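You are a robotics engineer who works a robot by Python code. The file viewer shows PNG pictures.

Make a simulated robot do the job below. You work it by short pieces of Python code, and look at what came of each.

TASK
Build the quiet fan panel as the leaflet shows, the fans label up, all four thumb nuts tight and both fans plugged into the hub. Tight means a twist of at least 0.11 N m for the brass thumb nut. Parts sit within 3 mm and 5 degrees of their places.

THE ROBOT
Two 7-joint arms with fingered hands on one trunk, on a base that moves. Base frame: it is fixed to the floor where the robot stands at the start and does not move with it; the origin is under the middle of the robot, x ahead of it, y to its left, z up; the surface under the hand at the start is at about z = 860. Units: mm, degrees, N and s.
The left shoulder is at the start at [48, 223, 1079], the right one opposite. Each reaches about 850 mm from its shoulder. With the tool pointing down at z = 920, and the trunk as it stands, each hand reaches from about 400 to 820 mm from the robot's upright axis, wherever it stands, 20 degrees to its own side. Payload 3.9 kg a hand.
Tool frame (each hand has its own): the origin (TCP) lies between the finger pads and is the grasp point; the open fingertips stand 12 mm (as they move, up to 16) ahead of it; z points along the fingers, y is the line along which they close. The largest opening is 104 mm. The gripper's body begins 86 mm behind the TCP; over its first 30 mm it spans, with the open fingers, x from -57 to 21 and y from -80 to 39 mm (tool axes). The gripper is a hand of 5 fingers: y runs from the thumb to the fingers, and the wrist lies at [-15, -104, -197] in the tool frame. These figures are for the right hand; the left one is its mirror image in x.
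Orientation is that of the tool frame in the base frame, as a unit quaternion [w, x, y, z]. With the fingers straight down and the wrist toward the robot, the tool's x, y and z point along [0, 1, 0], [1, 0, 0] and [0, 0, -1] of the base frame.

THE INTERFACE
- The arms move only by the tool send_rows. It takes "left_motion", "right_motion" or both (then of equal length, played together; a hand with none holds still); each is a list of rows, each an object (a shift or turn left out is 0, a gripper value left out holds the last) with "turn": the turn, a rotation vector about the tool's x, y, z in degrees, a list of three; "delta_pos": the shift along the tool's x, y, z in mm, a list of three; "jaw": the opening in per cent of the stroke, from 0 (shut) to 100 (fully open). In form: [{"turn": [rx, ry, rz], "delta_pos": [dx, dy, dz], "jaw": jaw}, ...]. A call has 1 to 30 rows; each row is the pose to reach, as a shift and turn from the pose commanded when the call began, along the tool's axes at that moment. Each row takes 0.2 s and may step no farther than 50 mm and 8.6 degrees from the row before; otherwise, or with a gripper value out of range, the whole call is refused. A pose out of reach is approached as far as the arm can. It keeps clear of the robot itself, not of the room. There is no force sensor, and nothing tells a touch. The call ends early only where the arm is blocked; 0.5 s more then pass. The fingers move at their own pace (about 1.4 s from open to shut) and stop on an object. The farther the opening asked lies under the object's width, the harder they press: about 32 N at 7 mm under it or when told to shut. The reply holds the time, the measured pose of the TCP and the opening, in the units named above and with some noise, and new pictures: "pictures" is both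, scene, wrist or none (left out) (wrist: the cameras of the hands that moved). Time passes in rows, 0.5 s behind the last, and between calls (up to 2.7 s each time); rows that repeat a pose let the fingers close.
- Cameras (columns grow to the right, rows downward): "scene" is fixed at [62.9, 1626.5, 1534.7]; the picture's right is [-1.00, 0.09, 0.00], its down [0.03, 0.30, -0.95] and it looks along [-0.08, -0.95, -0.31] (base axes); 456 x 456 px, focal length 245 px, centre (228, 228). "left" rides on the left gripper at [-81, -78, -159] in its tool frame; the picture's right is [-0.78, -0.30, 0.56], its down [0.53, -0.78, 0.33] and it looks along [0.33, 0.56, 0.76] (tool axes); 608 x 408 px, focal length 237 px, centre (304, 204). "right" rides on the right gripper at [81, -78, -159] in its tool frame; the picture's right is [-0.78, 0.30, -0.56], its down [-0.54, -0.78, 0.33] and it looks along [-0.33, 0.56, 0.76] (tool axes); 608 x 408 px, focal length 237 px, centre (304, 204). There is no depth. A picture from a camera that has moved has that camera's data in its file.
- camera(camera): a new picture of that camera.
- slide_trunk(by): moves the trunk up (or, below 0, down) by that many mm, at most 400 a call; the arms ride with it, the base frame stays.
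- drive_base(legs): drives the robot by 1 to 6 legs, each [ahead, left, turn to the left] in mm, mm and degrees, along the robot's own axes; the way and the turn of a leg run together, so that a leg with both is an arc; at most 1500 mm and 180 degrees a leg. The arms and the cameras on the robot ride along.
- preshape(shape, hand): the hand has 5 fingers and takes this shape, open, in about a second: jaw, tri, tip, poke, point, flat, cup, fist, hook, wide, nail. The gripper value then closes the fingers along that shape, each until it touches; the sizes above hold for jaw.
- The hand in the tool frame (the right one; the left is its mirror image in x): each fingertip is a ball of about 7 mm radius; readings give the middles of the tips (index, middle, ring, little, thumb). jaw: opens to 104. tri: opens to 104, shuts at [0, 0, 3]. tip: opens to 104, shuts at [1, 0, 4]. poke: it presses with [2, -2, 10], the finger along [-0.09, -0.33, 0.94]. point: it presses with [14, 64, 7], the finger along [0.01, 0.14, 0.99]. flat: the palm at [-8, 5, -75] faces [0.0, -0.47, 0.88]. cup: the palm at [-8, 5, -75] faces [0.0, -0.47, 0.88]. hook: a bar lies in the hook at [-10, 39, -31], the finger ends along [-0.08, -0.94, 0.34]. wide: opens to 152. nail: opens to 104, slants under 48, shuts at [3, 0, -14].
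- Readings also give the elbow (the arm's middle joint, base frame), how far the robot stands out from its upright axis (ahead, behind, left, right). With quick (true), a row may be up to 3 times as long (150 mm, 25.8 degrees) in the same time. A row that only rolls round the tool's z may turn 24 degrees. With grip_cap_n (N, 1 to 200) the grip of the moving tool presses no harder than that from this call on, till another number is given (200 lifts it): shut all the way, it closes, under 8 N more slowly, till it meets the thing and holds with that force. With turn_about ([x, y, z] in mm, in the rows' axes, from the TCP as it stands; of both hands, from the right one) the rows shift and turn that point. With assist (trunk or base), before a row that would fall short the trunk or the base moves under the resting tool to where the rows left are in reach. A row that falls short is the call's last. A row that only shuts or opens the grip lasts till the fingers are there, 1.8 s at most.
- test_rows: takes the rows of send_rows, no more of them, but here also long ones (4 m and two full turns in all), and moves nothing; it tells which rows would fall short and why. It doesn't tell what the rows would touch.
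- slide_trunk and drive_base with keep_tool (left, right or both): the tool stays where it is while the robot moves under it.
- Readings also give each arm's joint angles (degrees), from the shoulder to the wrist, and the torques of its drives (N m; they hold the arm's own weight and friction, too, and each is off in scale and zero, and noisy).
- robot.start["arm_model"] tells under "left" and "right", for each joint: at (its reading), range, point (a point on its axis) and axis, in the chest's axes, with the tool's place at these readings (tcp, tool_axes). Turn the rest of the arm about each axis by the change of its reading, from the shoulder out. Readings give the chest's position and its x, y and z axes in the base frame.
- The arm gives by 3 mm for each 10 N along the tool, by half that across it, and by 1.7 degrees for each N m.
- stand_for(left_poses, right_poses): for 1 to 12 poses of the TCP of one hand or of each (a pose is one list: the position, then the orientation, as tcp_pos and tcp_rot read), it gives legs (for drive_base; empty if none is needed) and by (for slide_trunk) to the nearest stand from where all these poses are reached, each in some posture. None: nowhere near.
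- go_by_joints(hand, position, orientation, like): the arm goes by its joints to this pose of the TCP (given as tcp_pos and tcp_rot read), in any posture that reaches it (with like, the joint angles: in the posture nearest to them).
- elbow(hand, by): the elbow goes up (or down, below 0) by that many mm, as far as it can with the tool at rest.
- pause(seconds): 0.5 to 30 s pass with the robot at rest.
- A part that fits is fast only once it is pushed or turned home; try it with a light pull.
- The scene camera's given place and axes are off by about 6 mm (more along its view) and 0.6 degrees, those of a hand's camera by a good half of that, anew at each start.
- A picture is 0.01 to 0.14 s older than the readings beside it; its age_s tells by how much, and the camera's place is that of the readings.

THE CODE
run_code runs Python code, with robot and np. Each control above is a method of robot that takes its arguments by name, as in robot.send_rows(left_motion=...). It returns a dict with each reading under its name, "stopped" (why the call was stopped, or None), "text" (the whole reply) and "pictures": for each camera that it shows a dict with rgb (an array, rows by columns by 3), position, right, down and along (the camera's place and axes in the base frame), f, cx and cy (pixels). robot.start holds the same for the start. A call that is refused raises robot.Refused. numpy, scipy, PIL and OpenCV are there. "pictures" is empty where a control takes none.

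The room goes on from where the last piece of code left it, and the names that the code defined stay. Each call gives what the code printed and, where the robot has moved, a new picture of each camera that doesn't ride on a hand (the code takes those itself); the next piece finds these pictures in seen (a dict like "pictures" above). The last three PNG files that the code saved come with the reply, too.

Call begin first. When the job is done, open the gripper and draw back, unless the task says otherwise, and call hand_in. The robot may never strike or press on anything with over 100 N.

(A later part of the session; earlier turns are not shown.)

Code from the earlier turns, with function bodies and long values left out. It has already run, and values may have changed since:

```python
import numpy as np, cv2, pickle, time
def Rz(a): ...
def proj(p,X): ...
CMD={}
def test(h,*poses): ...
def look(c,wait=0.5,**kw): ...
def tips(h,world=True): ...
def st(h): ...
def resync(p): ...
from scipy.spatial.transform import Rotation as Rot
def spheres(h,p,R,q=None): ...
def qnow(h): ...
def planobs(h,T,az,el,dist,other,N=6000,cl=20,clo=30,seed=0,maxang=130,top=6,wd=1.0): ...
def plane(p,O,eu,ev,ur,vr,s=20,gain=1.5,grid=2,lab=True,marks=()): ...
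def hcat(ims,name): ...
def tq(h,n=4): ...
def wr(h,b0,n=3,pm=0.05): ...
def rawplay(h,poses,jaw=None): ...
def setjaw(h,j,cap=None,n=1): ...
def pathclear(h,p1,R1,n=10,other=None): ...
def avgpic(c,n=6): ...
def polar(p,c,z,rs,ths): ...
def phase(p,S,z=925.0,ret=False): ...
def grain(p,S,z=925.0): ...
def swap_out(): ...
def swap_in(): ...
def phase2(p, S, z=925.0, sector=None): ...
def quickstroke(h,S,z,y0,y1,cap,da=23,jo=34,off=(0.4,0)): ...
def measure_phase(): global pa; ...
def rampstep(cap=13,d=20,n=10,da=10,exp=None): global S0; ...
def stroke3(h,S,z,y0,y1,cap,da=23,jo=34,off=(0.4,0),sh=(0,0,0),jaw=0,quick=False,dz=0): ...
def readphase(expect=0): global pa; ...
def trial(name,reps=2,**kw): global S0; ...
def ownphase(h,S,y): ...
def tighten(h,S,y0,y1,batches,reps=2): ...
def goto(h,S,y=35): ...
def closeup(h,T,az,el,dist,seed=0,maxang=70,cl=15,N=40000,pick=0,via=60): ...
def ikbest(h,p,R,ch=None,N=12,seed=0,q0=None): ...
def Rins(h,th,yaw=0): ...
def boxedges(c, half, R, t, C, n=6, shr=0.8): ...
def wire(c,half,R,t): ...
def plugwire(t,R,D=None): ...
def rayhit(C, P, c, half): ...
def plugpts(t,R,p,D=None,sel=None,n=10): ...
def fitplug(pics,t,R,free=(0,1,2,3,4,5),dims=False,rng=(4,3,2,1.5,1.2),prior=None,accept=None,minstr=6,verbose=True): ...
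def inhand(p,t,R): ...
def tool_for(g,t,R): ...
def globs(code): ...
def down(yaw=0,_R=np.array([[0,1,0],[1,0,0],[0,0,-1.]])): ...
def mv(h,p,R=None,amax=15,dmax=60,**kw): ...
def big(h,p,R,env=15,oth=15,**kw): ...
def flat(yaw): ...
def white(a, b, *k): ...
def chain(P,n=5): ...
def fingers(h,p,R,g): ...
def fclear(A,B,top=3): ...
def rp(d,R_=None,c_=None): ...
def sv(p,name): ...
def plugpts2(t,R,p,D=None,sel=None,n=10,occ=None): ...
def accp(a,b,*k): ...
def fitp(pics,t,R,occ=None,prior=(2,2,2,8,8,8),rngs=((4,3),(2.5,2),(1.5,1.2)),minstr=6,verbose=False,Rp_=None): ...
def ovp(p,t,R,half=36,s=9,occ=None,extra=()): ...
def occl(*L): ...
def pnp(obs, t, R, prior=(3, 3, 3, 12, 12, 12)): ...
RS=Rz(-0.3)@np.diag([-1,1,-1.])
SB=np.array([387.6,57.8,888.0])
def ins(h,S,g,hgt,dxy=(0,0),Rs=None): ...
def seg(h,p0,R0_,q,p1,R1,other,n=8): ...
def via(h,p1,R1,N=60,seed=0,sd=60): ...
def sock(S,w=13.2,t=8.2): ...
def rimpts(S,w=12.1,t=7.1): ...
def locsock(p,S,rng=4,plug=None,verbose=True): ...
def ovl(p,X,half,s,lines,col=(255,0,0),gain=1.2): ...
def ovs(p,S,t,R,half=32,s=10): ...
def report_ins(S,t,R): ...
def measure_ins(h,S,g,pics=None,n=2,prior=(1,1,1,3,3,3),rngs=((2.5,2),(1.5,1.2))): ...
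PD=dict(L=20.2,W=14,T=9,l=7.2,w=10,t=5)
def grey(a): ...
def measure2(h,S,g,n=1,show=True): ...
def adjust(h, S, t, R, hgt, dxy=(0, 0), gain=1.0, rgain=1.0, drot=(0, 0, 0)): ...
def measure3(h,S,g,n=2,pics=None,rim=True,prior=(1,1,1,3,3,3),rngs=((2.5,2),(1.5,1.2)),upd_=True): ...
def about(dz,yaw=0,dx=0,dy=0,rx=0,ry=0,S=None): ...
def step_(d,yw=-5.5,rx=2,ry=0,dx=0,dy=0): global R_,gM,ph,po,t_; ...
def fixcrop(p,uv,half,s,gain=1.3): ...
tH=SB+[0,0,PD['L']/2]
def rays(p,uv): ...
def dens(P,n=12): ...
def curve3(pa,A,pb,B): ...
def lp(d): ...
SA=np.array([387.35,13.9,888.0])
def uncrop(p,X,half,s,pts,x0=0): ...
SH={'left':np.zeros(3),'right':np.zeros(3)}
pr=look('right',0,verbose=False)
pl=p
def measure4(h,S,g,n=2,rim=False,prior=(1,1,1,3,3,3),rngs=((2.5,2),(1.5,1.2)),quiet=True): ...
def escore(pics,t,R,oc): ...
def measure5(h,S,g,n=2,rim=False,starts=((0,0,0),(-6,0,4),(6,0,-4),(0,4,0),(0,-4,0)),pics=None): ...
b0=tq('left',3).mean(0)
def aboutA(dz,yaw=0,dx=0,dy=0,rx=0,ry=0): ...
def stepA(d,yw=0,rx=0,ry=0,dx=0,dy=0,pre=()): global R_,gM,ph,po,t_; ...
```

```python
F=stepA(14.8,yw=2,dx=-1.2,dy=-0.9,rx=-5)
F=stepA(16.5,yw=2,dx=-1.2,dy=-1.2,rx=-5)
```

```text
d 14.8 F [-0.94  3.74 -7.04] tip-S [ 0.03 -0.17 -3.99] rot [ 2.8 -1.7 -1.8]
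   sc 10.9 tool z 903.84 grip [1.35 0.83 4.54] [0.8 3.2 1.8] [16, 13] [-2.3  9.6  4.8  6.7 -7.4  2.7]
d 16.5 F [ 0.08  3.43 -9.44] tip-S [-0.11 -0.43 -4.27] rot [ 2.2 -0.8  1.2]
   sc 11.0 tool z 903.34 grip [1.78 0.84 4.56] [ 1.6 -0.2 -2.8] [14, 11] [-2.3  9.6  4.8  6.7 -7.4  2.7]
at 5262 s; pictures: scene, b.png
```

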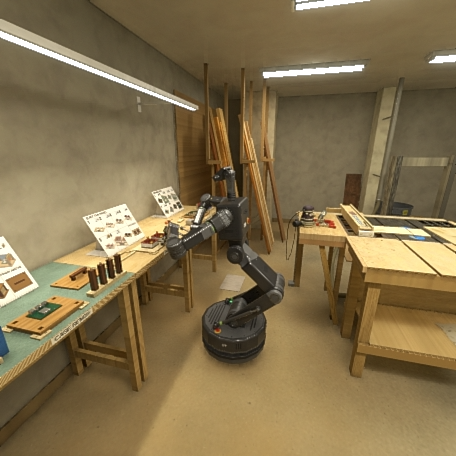

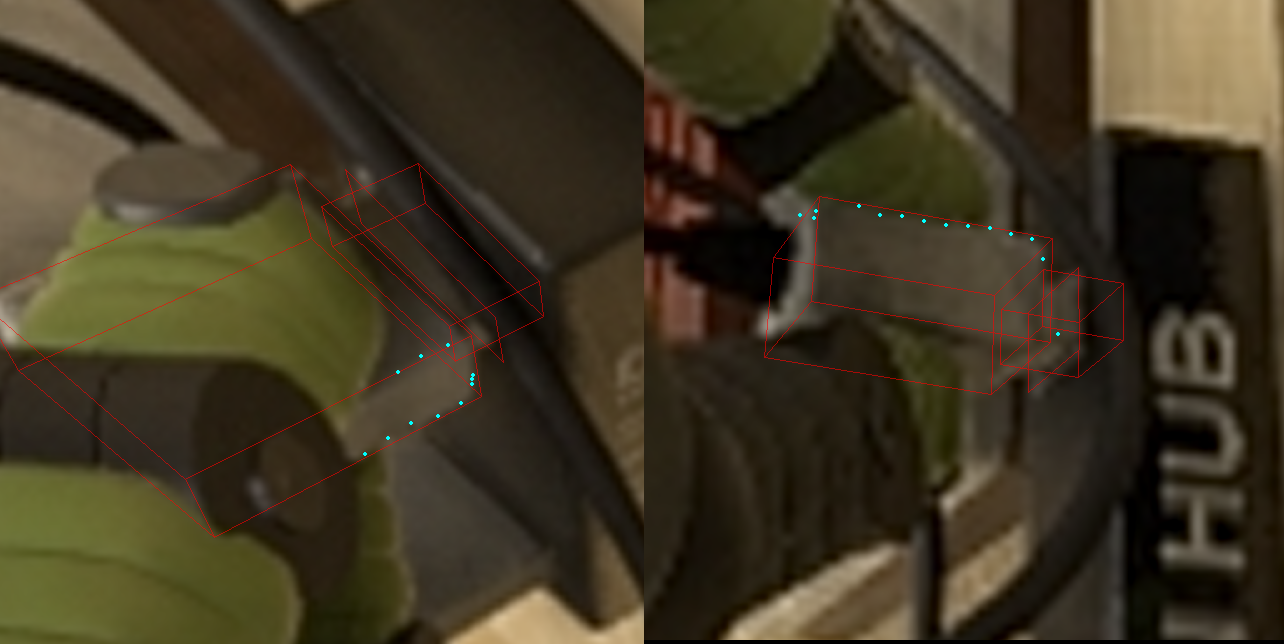

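```python
rawplay('left',[aboutA(16.8,2,dx,dy,-6,0) for dx,dy in ((-1.2,-0.4),(-1.2,0.4),(0,-0.4),(0,-1.4),(-1.2,-2.4),(-1.2,-3.2),(-2.2,-2.2),(-1.2,-1.6))])
F=stepA(16.8,yw=2,dx=-1.0,dy=-1.8,rx=-6)
```

```text
d 16.8 F [-0.97  3.89 -5.5 ] tip-S [-0.1  -0.47 -6.68] rot [ 1.2  0.1 -3.9]
   sc 11.3 tool z 900.33 grip [1.8  1.19 3.92] [-2.7 -2.1  4. ] [20, 9] [-2.3  9.6  4.8  6.7 -7.4  2.7]
at 5266 s; pictures: scene, b.png
```

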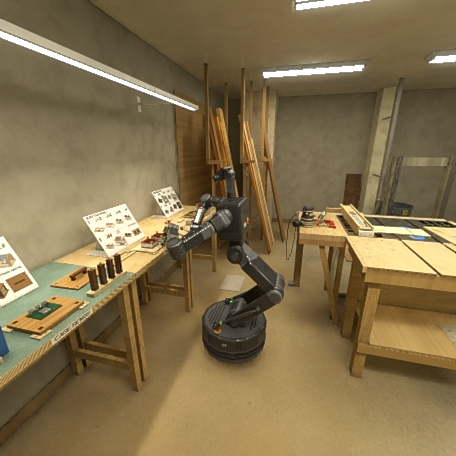

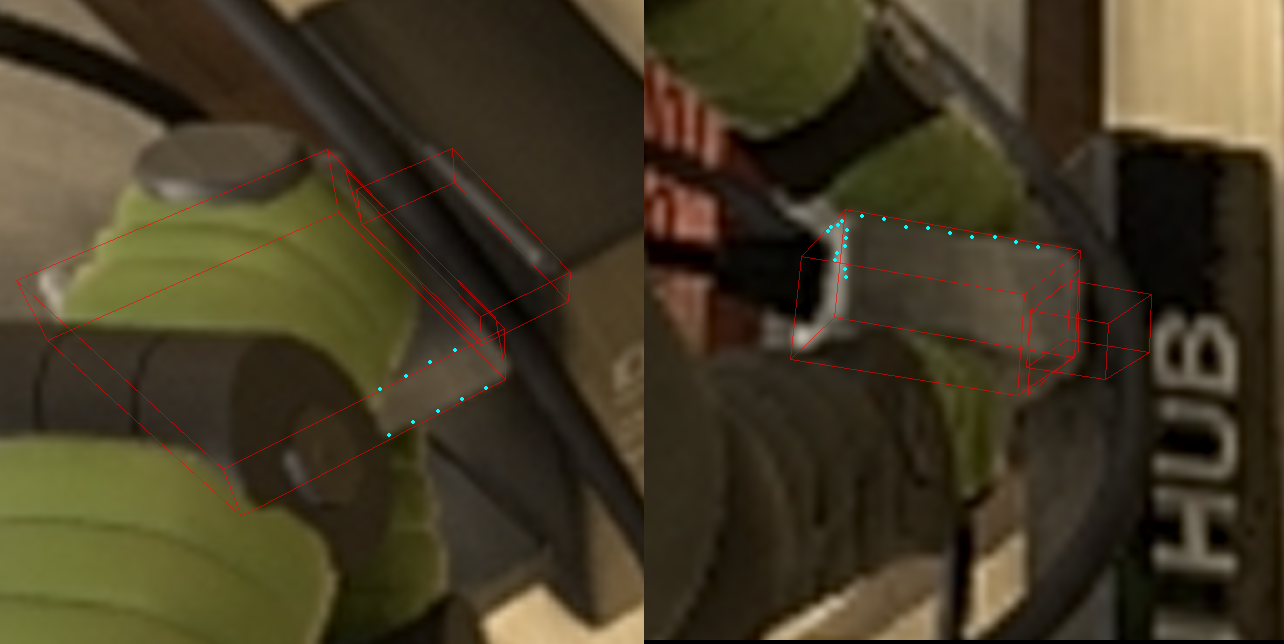

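```python
rawplay('left',[aboutA(d,2,dx,dy,-6,0) for d,dx,dy in ((18,-1,-2.4),(19,-1,-3.2),(19.5,-0.2,-3),(19.8,-1,-2.2),(20,-1,-3.0))])
F=stepA(20,yw=2,dx=-0.8,dy=-3.0,rx=-6)
for d in (17,15):
    rawplay('left',[aboutA(d,2,-0.8,-3.2,-6)]*2); print(d,wr('left',b0,2)[:3].round(2))
```

```text
d 20 F [-1.86  1.62 -8.63] tip-S [-0.62 -0.87 -7.31] rot [ 0.7  1.  -5. ]
   sc 9.7 tool z 899.63 grip [1.73 0.84 3.66] [-0.6 -1.6  0.5] [18, 6] [-2.2  8.6  4.7  6.7 -7.4  2.7]
17 [-0.46  1.22 -5.51]
15 [-0.03 -0.23 -3.66]
at 5273 s; pictures: scene, b.png
```

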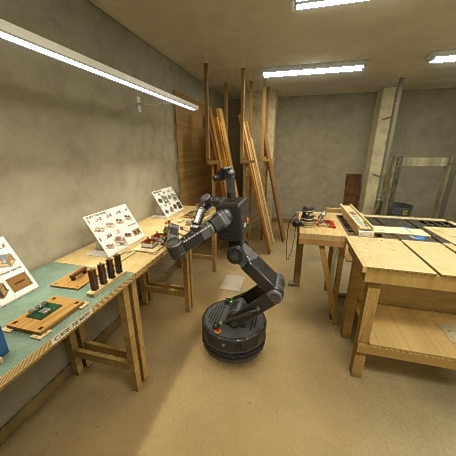

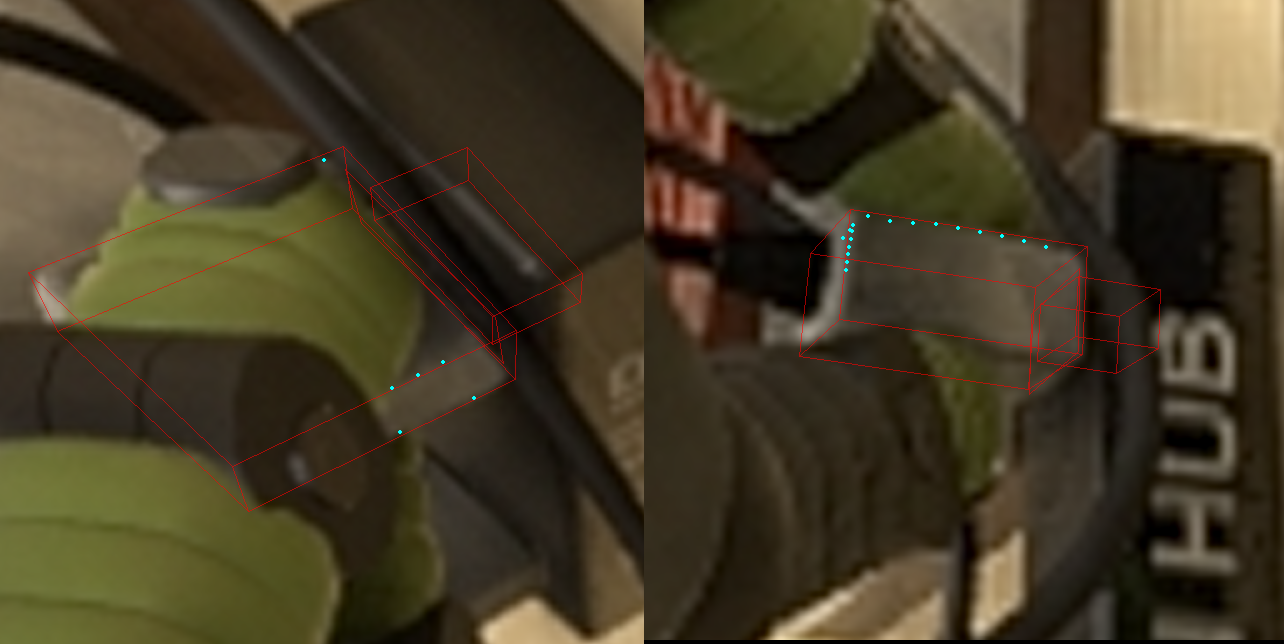

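```python
rawplay('left',[aboutA(13.8,2,-0.8,-3.0,-6)]*2)
setjaw('left',0,cap=8,n=2); setjaw('left',18,n=3); st('left')
p=look('left',verbose=False); resync(p)
SHL=SH['left'].copy()
tA_=SA+[0,0,PD['L']/2]-SHL     # body centre in the left camera's own frame
RL=Rz(-0.3)@Rins('left',42); c=tA_+[0,0,4.5]
mv('left',CMD['left'][0]+[0,0,4],step=2,quiet=True)
mv('left',lp(0),RL,amax=20,astep=3,step=2)
pl=avgpic('left',2); pr=avgpic('right',2); print(pl['pt']-CMD['left'][0])
for p_ in (pl,pr): p_['position']=p_['position']+SH[p_['cam']]
tH=SA+[0,0,PD['L']/2]
hcat([ovl(pr,SA+[0,0,10],54,6,plugwire(tH,RS),gain=1.6),ovl(pl,SA+[0,0,10],40,8,plugwire(tH,RS),gain=1.6)],'b.png'); sv(pl,'a.png')
```

```text
left t 5275.7 pos [384.52  15.12 901.7 ] err [0.6  0.86 1.38] [ 0.11 -0.18  0.28] gap 18.1 q [61, 52, -67, 120, 46, -37, -11] elb [102, 399, 1009]
Traceback (most recent call last):
  File "code327", line 8, in <module>
    mv('left',lp(0),RL,amax=20,astep=3,step=2)
    ~~^^^^^^^^^^^^^^^^^^^^^^^^^^^^^^^^^^^^^^^^
  File "code240", line 4, in mv
    assert a<=amax and d<=dmax,('guard',a,d)
           ^^^^^^^^^^^^^^^^^^^
AssertionError: ('guard', np.float64(20.786454950030098), np.float64(3.000658009353912))
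at 5277 s; pictures: scene
```

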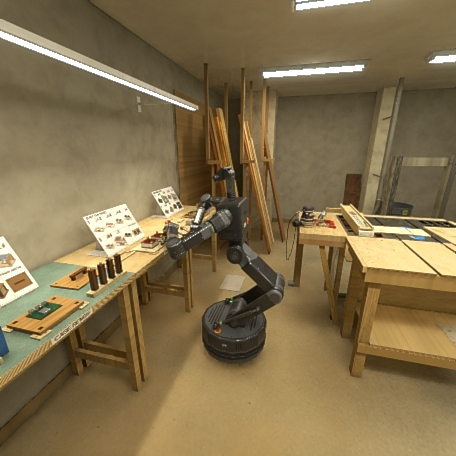

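```python
print(np.degrees(Rot.from_matrix(RL@CMD['left'][1].T).as_rotvec()), lp(0)-CMD['left'][0])
PL_={'A':np.array([[SA[0]+x_,SA[1],z_,4.6] for x_ in (-3,0,3) for z_ in (893,898,903,905)]),'B':np.array([[SB[0]+x_,SB[1],z_,4.6] for x_ in (-3,0,3) for z_ in (893,898,903,905,912)])}
p0,Rq=CMD['left']; sl=Rot.from_matrix(Rq.T@RL).as_rotvec()
for t in (0,0.5,1): print(fclear(fingers('left',p0*(1-t)+lp(0)*t,Rq@Rot.from_rotvec(sl*t).as_matrix(),18),PL_,3))
pl=avgpic('left',2); pr=avgpic('right',2)
for p_ in (pl,pr): p_['position']=p_['position']+SH[p_['cam']]
tH=SA+[0,0,PD['L']/2]
hcat([ovl(pr,SA+[0,0,10],54,6,plugwire(tH,RS),gain=1.6),ovl(pl,SA+[0,0,10],40,8,plugwire(tH,RS),gain=1.6)],'b.png'); sv(pl,'a.png')
```

```text
[ 17.18  -4.83 -10.67] [ 1.96  1.7  -1.5 ]
[(0.4, 'thumb', 'A'), (6.0, 'index', 'A'), (11.3, 'thumb', 'B')]
[(2.0, 'thumb', 'A'), (5.1, 'index', 'A'), (9.2, 'thumb', 'B')]
[(3.2, 'thumb', 'A'), (4.1, 'index', 'A'), (8.2, 'thumb', 'B')]
at 5279 s; pictures: scene, b.png, a.png
```

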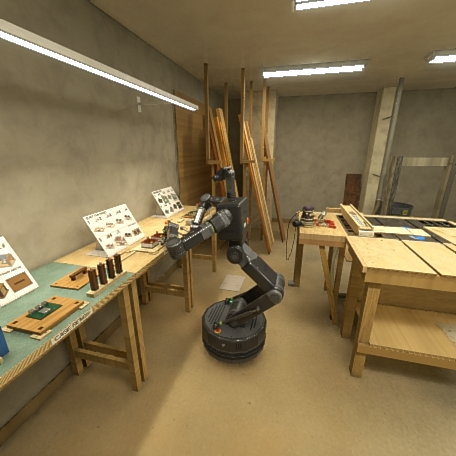

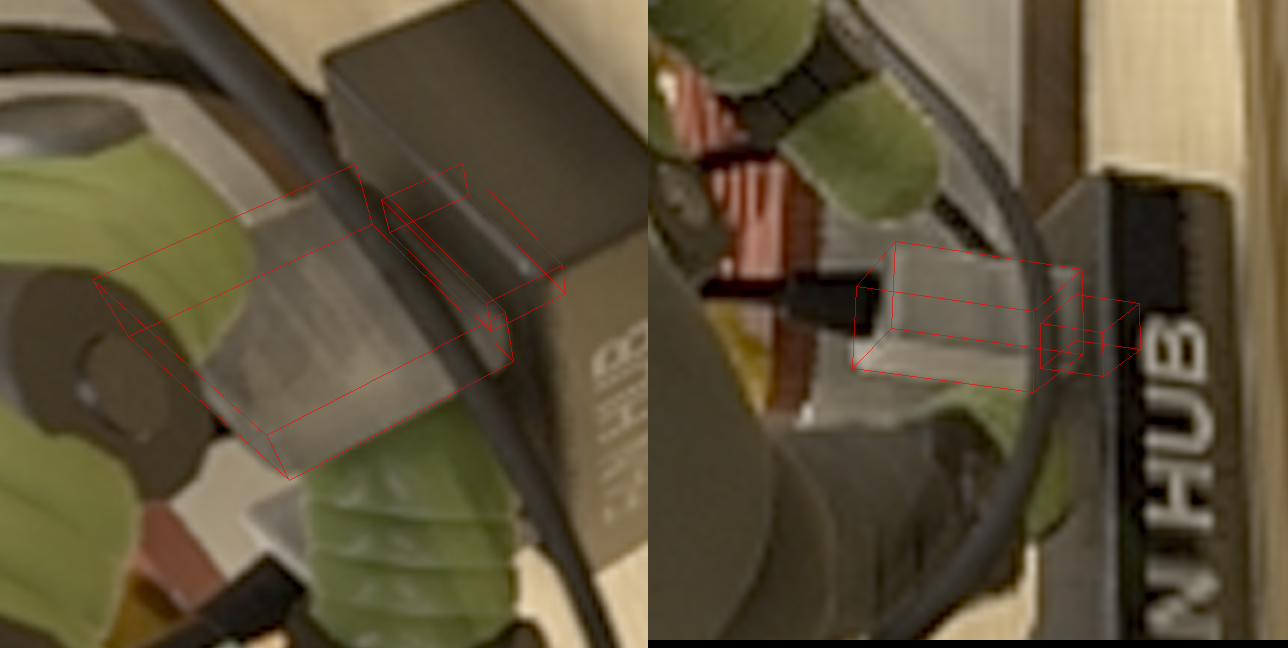

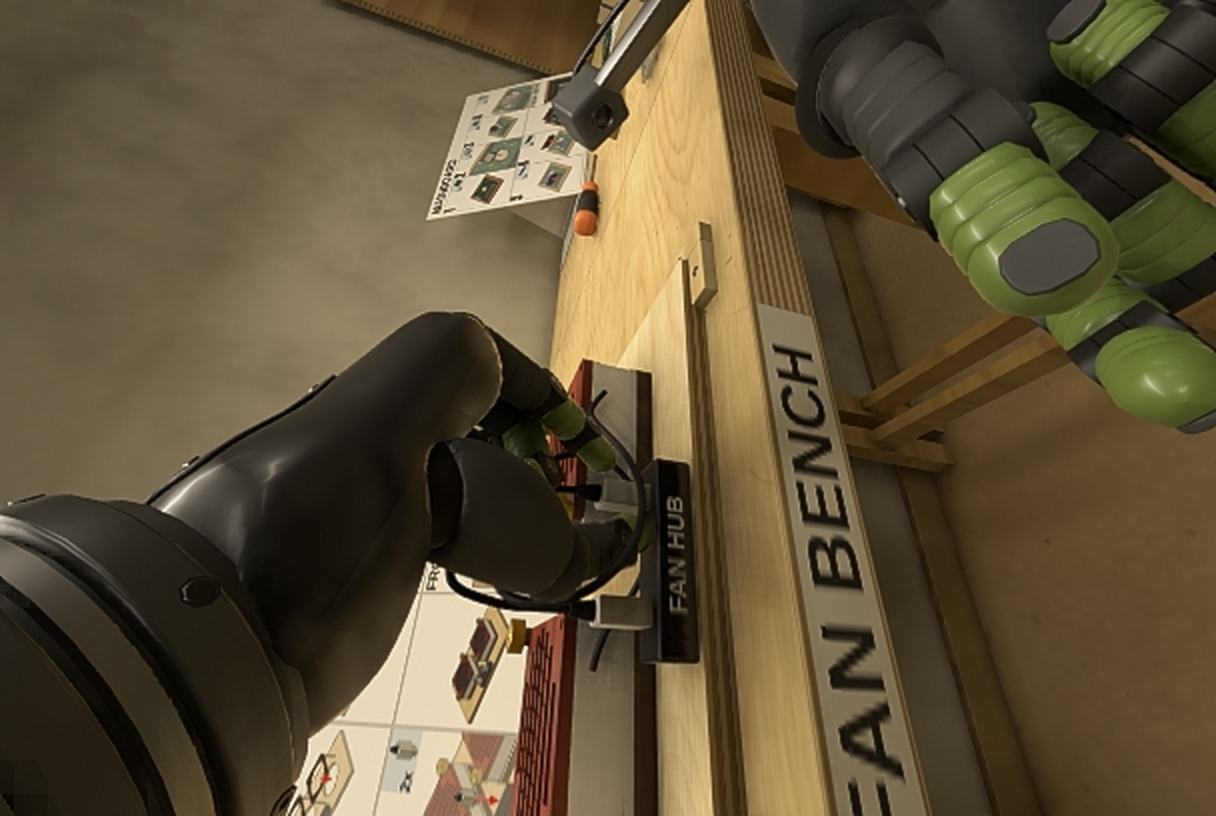

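```python
mv('left',lp(0),RL,amax=22,astep=3,step=2)
p=look('left',verbose=False); print(p['pt']-CMD['left'][0]); resync(p); mv('left',lp(0),RL,quiet=True)
b0=tq('left',2).mean(0)
setjaw('left',0,cap=7,n=1); setjaw('left',0,cap=14,n=3); print(tips('left',False)[[0,4]].ravel(),wr('left',b0,2)[:3])
pZ=CMD['left'][0].copy(); RZ=CMD['left'][1].copy()
I=[]
uvA=proj(pr,SA+[0,0,10])
for d in (2,4.5,7):
    rawplay('left',[(pZ-[0,0,d-1],RZ),(pZ-[0,0,d],RZ)]); F=wr('left',b0,2); print(d,F[:3].round(2),tips('left',False)[[0,4]].ravel())
    if F[2]<-12: break
p1=look('left',0,verbose=False); p2=look('right',0,verbose=False)
hcat([fixcrop(p2,uvA,54,6,1.6),ovl(p1,SA+[0,0,10],40,8,[],gain=1.6)],'b.png')
```

```text
left t 5281.1 pos [386.43  15.71 902.  ] err [ 0.49  2.   -4.44] [0.13 0.26 0.25] gap 16.3 q [73, 50, -75, 118, 55, -45, -29] elb [130, 390, 1042]
[ 1.65  1.99 -3.78]
[-3.1  9.5  5.5  0.  -9.   4.6] [-3.04  2.69 -1.11]
2 [-1.97  1.14 -4.58] [-3.1  9.5  5.5  0.  -9.   4.6]
4.5 [-1.59  1.27 -6.65] [-3.1  9.5  5.5  1.8 -8.2  3.3]
7 [-1.96  1.16 -8.82] [-3.1  9.5  5.5  2.4 -9.1  3.4]
at 5292 s; pictures: scene, b.png
```

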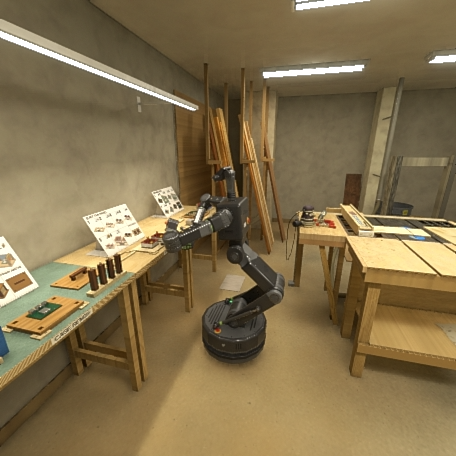

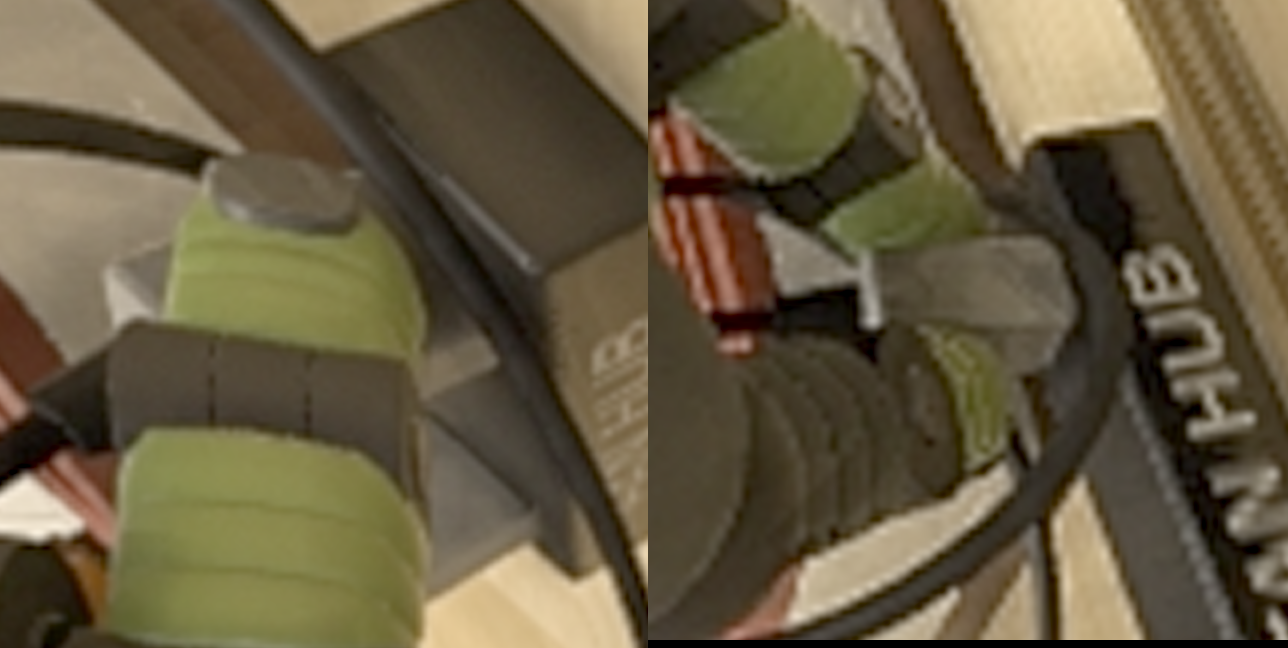

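```python
for d in (4,2,0.8,-0.3,-1.3,-2.3,-3.3):
    rawplay('left',[(pZ+[0.6,-0.5,-d],RZ)]*2); F=wr('left',b0,2); print(d,F[:3].round(2))
    if F[2]>2.7: break
p3=look('left',0,verbose=False); p4=look('right',0,verbose=False)
hcat([fixcrop(p4,uvA,54,6,1.6),ovl(p3,SA+[0,0,10],40,8,[],gain=1.6)],'b.png')
```

```text
4 [-0.68  1.33 -5.75]
2 [-1.52  1.54 -3.37]
0.8 [-1.49  1.27 -1.1 ]
-0.3 [-2.2   2.21  2.37]
-1.3 [-0.25 -0.47  2.43]
-2.3 [0.38 0.85 3.4 ]
at 5301 s; pictures: scene, b.png
```

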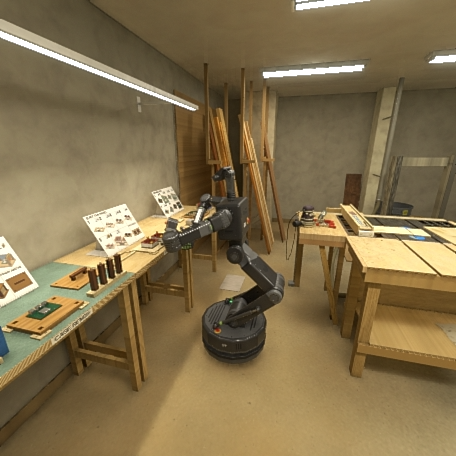

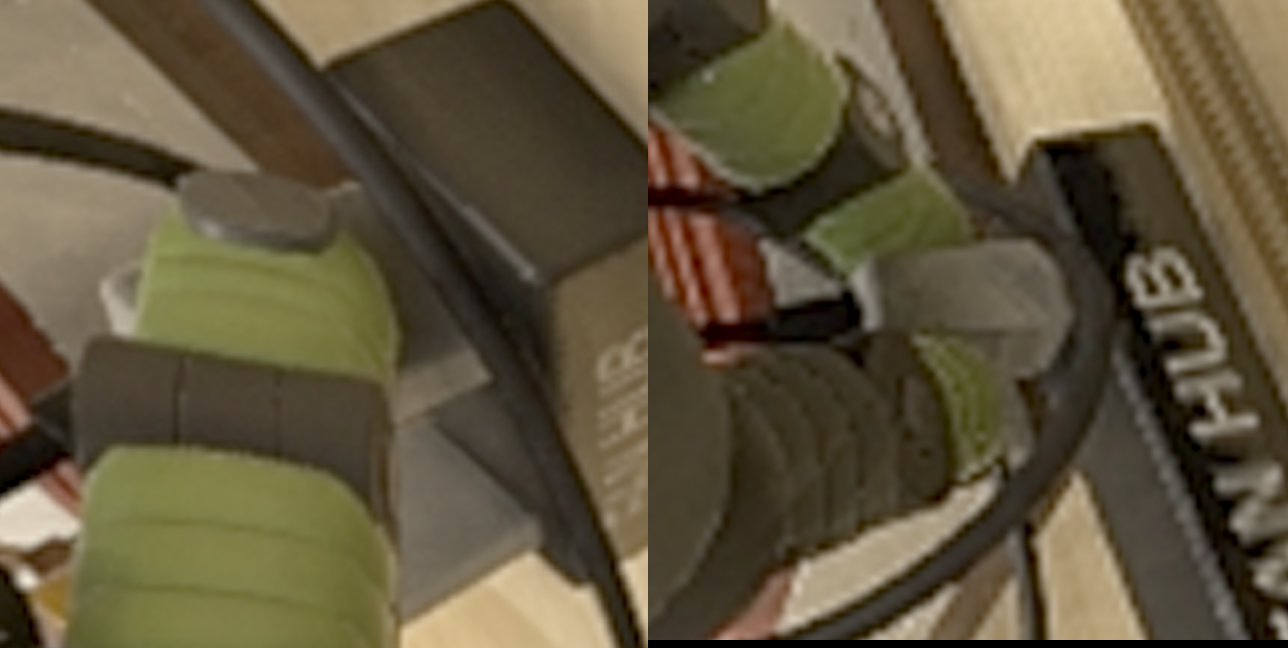

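```python
rawplay('left',[(pZ+[0.6,-0.5,-d],RZ) for d in (0,2,4,6,7,7)]); print(wr('left',b0,1)[:3])
rawplay('left',[(pZ+[0.6,-0.5,-d],RZ) for d in (5,3,1.2,1.2)]); print(wr('left',b0,1)[:3])
setjaw('left',0,cap=8,n=1); setjaw('left',17,n=3)
p=look('left',verbose=False); resync(p); b0=tq('left',2).mean(0)
pr_,Rr_=CMD['left']; ims=[]
for seq in ((2,5,9,14),(19,24,30),(36,42,50)):
    rawplay('left',[(pr_-Rr_[:,2]*d+[-0.15*d,0,0],Rr_) for d in seq]); F=wr('left',b0,1); print(seq[-1],F[:3].round(2))
    p=look('left',0,verbose=False); ims.append(ovl(p,SA+[0,20,30],85,3,[],gain=1.5))
    if np.linalg.norm(F[:3])>4: break
hcat(ims,'b.png'); pr=look('right',0,verbose=False); sv(pr,'a.png')
```

```text
[ 1.13 -0.51 -8.33]
[ 0.48  1.79 -1.09]
14 [-0.06 -0.72 -0.23]
30 [ 0.5  -1.14 -1.23]
50 [ 2.38 -1.5  -2.92]
at 5313 s; pictures: scene, b.png, a.png
```

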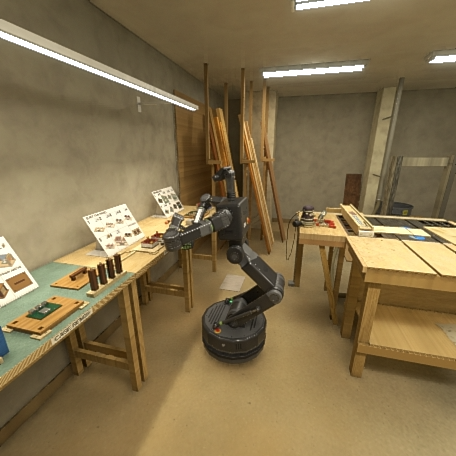

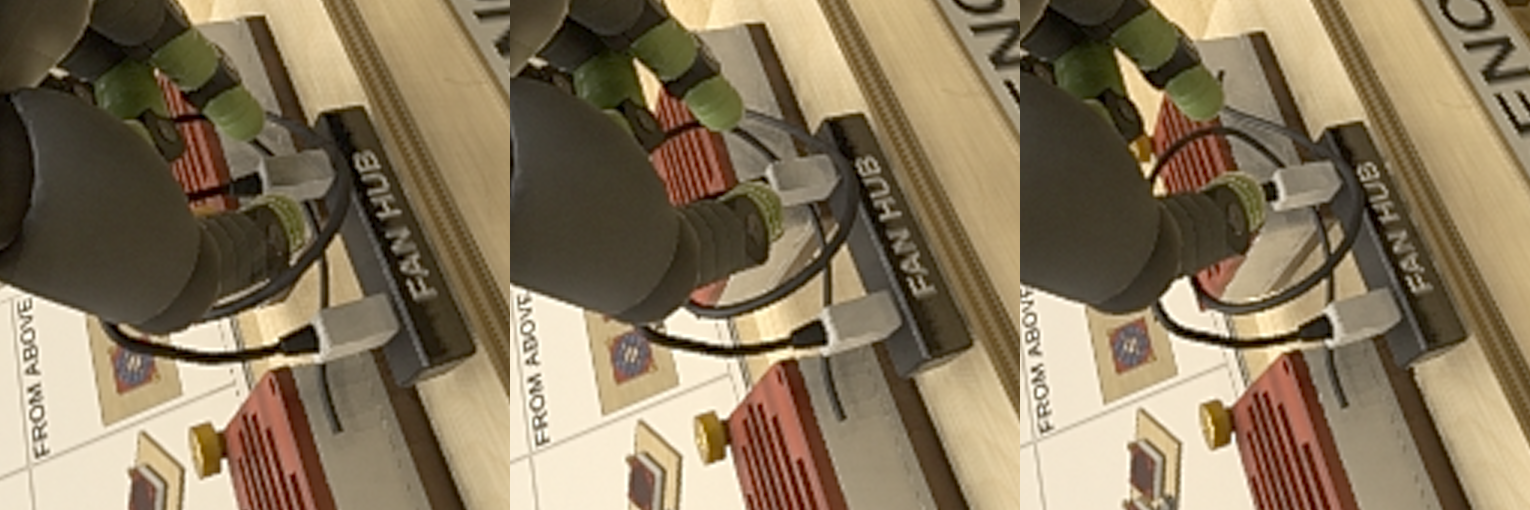

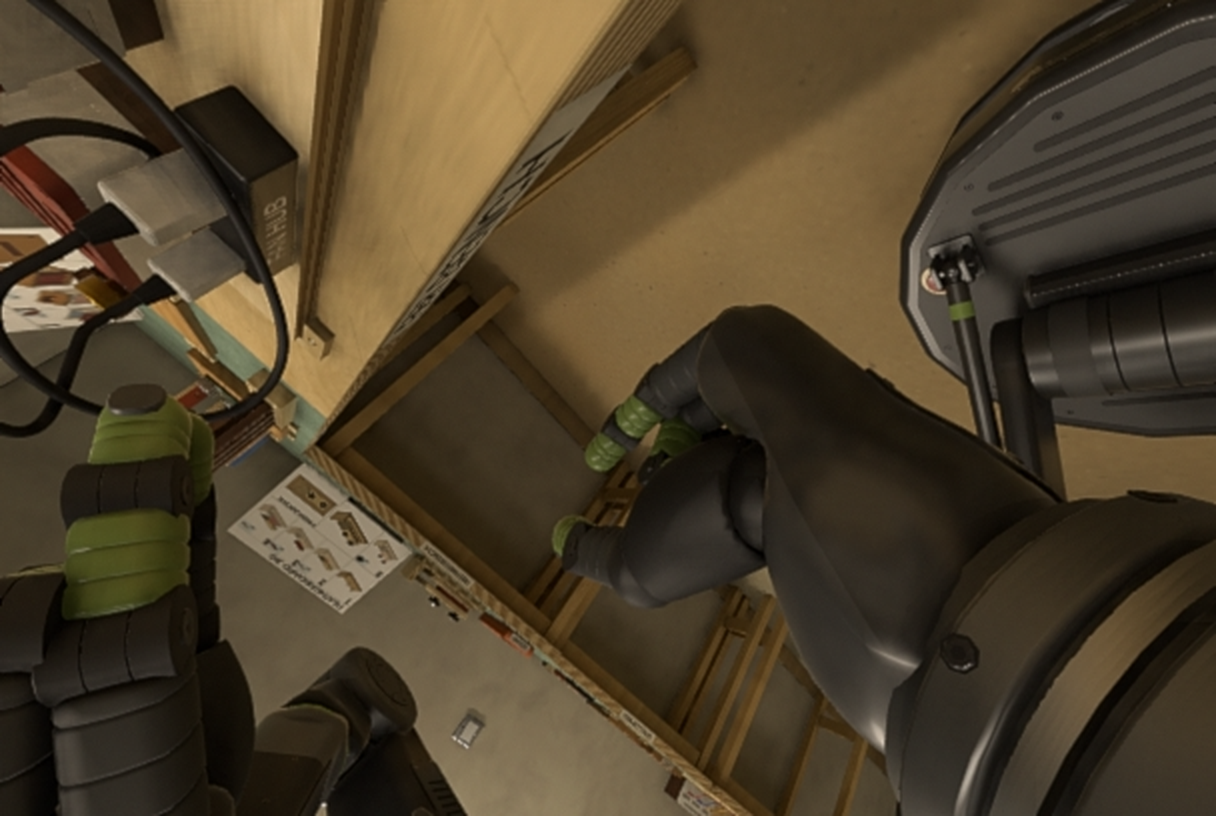

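```python
rawplay('left',[(pr_-Rr_[:,2]*d+[-0.15*d,0,0],Rr_) for d in (56,62,70,80,90)])
pl=look('left'); pr=look('right',0,verbose=False); sv(pl,'a.png'); sv(pr,'b.png')
```

```text
pic 1850 loc 29 / 30 med 0.07 corr [ 0.02  0.17  0.13  0.01  0.03 -0.03]
at 5315 s; pictures: scene, a.png, b.png
```

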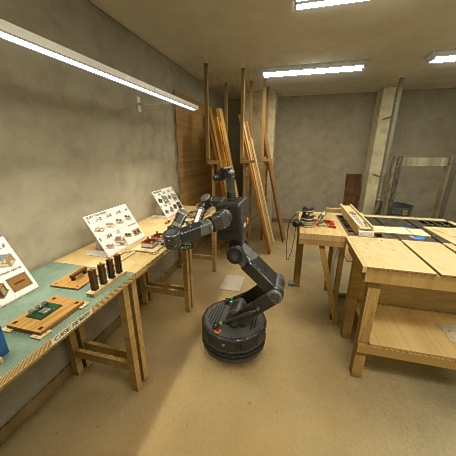

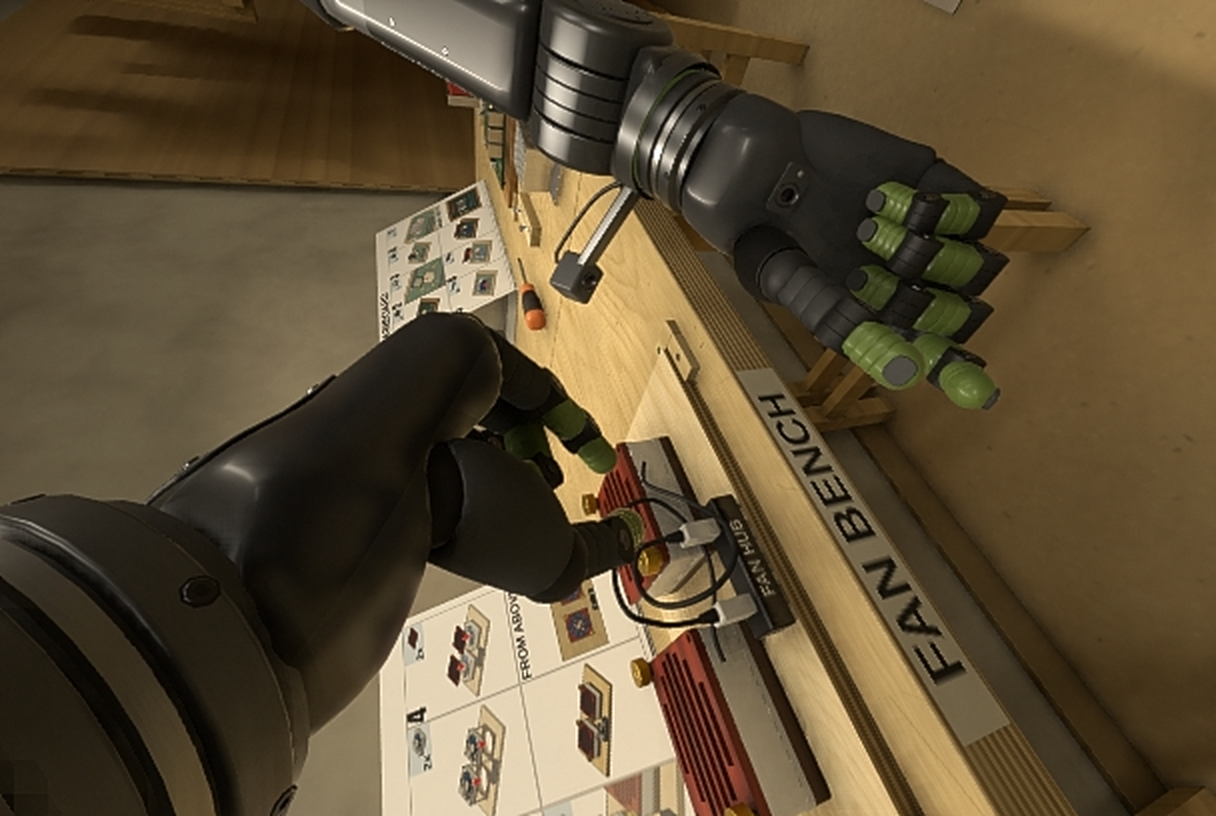

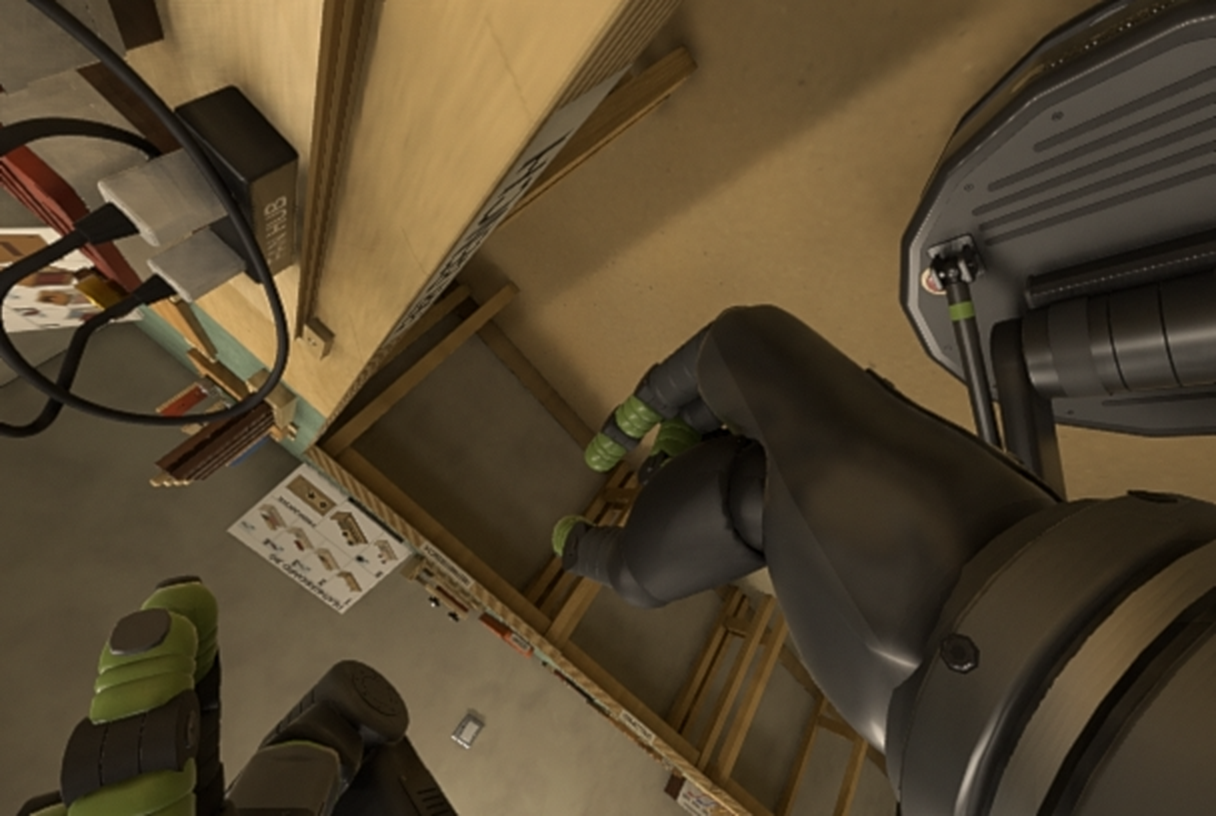

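```python
resync(pl)
big('left',[330,170,1090],Rz(15)@Rins('left',25),env=15,oth=20)
oth=spheres('left',*CMD['left'],qnow('left'))
res=planobs('right',np.array([387.5,36,890]),(185,222),(0,5),(105,150),oth,N=40000,cl=20,clo=50,maxang=75,top=8,wd=0.7)
for k,(p_,R_,q_) in enumerate(res): print(k,end=' '); pathclear('right',p_,R_)
```

```text
path env 62 other 76 ok True
left t 5316.3 pos [ 330.24  170.96 1088.8 ] err [ 0.24  0.96 -1.2 ] [-0.01 -0.34 -0.31] gap 19.5 q [94, 68, -59, 116, 100, -74, -32] elb [58, 450, 1129]
0 p [294. 144. 832.] z [0.26 0.94 0.23] D 123 az 218 el 2 uv -236 -110 ang 27 q [ 31.   8. -64.  99.  17. -33. 169.] cl 21 222 elb [  61. -320.  830.]
1 p [283. 148. 856.] z [0.16 0.91 0.39] D 125 az 220 el 0 uv -204 -150 ang 27 q [ 32.  10. -67.  98.  20. -20. 167.] cl 22 200 elb [  68. -332.  835.]
2 p [287. 149. 888.] z [0.24 0.84 0.49] D 125 az 221 el 2 uv -186 -138 ang 31 q [ 30.   8. -63.  99.  26. -20. 169.] cl 20 168 elb [  58. -321.  829.]
3 p [290. 156. 866.] z [0.3  0.86 0.41] D 127 az 215 el 0 uv -222 -131 ang 31 q [ 26.   5. -60.  99.  17. -26. 169.] cl 26 187 elb [  37. -300.  817.]
4 p [316. 154. 943.] z [0.5  0.63 0.59] D 119 az 216 el 2 uv -188 -117 ang 50 q [ 18.  -6. -47. 100.  31. -25. 169.] cl 23 109 elb [  -1. -241.  808.]
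5 p [308. 161. 917.] z [0.5  0.72 0.49] D 122 az 214 el 3 uv -218 -106 ang 44 q [ 16.  -8. -46. 101.  26. -34. 166.] cl 20 135 elb [ -12. -231.  806.]
6 p [288. 157. 887.] z [0.32 0.83 0.46] D 129 az 215 el 2 uv -210 -143 ang 33 q [ 24.   3. -58. 100.  20. -26. 169.] cl 30 168 elb [  30. -293.  815.]
7 p [285. 139. 820.] z [0.19 0.96 0.22] D 134 az 216 el 0 uv -230 -148 ang 29 q [ 32.  11. -68.  98.   9. -29. 169.] cl 22 235 elb [  64. -334.  833.]
181 cands
0 path env 21 other 220 ok True
1 path env 19 other 200 ok True
2 path env 18 other 168 ok True
3 path env 21 other 187 ok True
4 path env 12 other 109 ok True
5 path env 17 other 135 ok True
6 path env 23 other 168 ok True
7 path env 22 other 230 ok True
at 5316 s; pictures: scene
```

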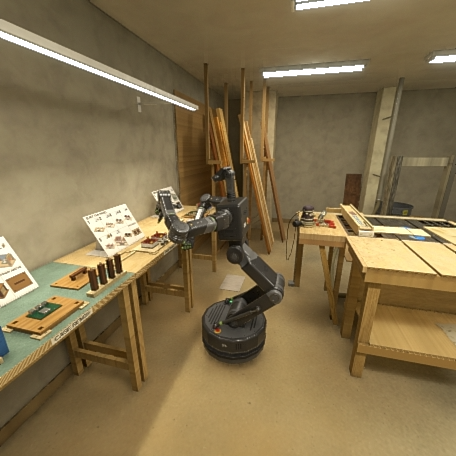

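```python
for k in (6,3,2): print(k,test('right',(res[k][0]+[-10,0,0],res[k][1])))
```

```text
6 every row is in reach
right fingertips at the last pose, as now bent (base frame): [[326.0, 58.0, 873.0], [281.0, 24.0, 866.0], [263.0, 30.0, 862.0], [251.0, 33.0, 858.0], [309.0, 49.0, 904.0]]
3 every row is in reach
right fingertips at the last pose, as now bent (base frame): [[328.0, 55.0, 852.0], [283.0, 20.0, 848.0], [265.0, 26.0, 844.0], [253.0, 28.0, 839.0], [310.0, 48.0, 884.0]]
2 every row is in reach
right fingertips at the last pose, as now bent (base frame): [[323.0, 52.0, 875.0], [280.0, 15.0, 866.0], [262.0, 20.0, 862.0], [250.0, 22.0, 857.0], [304.0, 41.0, 905.0]]
at 5316 s; pictures: scene
```

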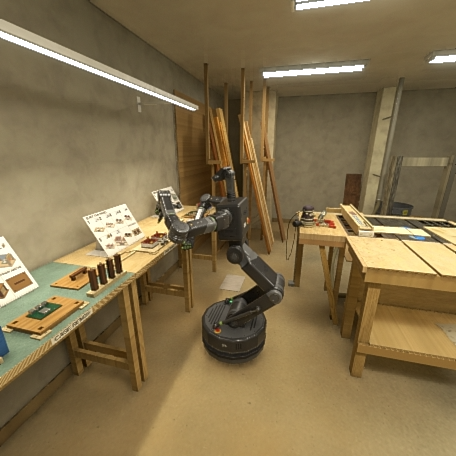

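```python
pBack=CMD['right']
big('right',res[6][0]+[-14,-4,0],res[6][1],step=15)
pg=avgpic('right',3); print(pg['position'],pg['nloc']); sv(pg,'a.png')
hcat([plane(pg,[380.5,36,0],[0,-1,0],[0,0,1],(-42,42),(868,925),s=15,grid=0,gain=1.7)],'b.png')
```

```text
path env 26 other 172 ok True
right t 5318.8 pos [275.91 150.65 885.2 ] err [ 1.76 -2.15 -1.37] [-0.23 -0.12  0.23] gap 19.1 q [18, 1, -53, 103, 25, -29, 157] elb [-3, -283, 804]
[265.93 -39.   895.1 ] 0
at 5320 s; pictures: scene, a.png, b.png
```

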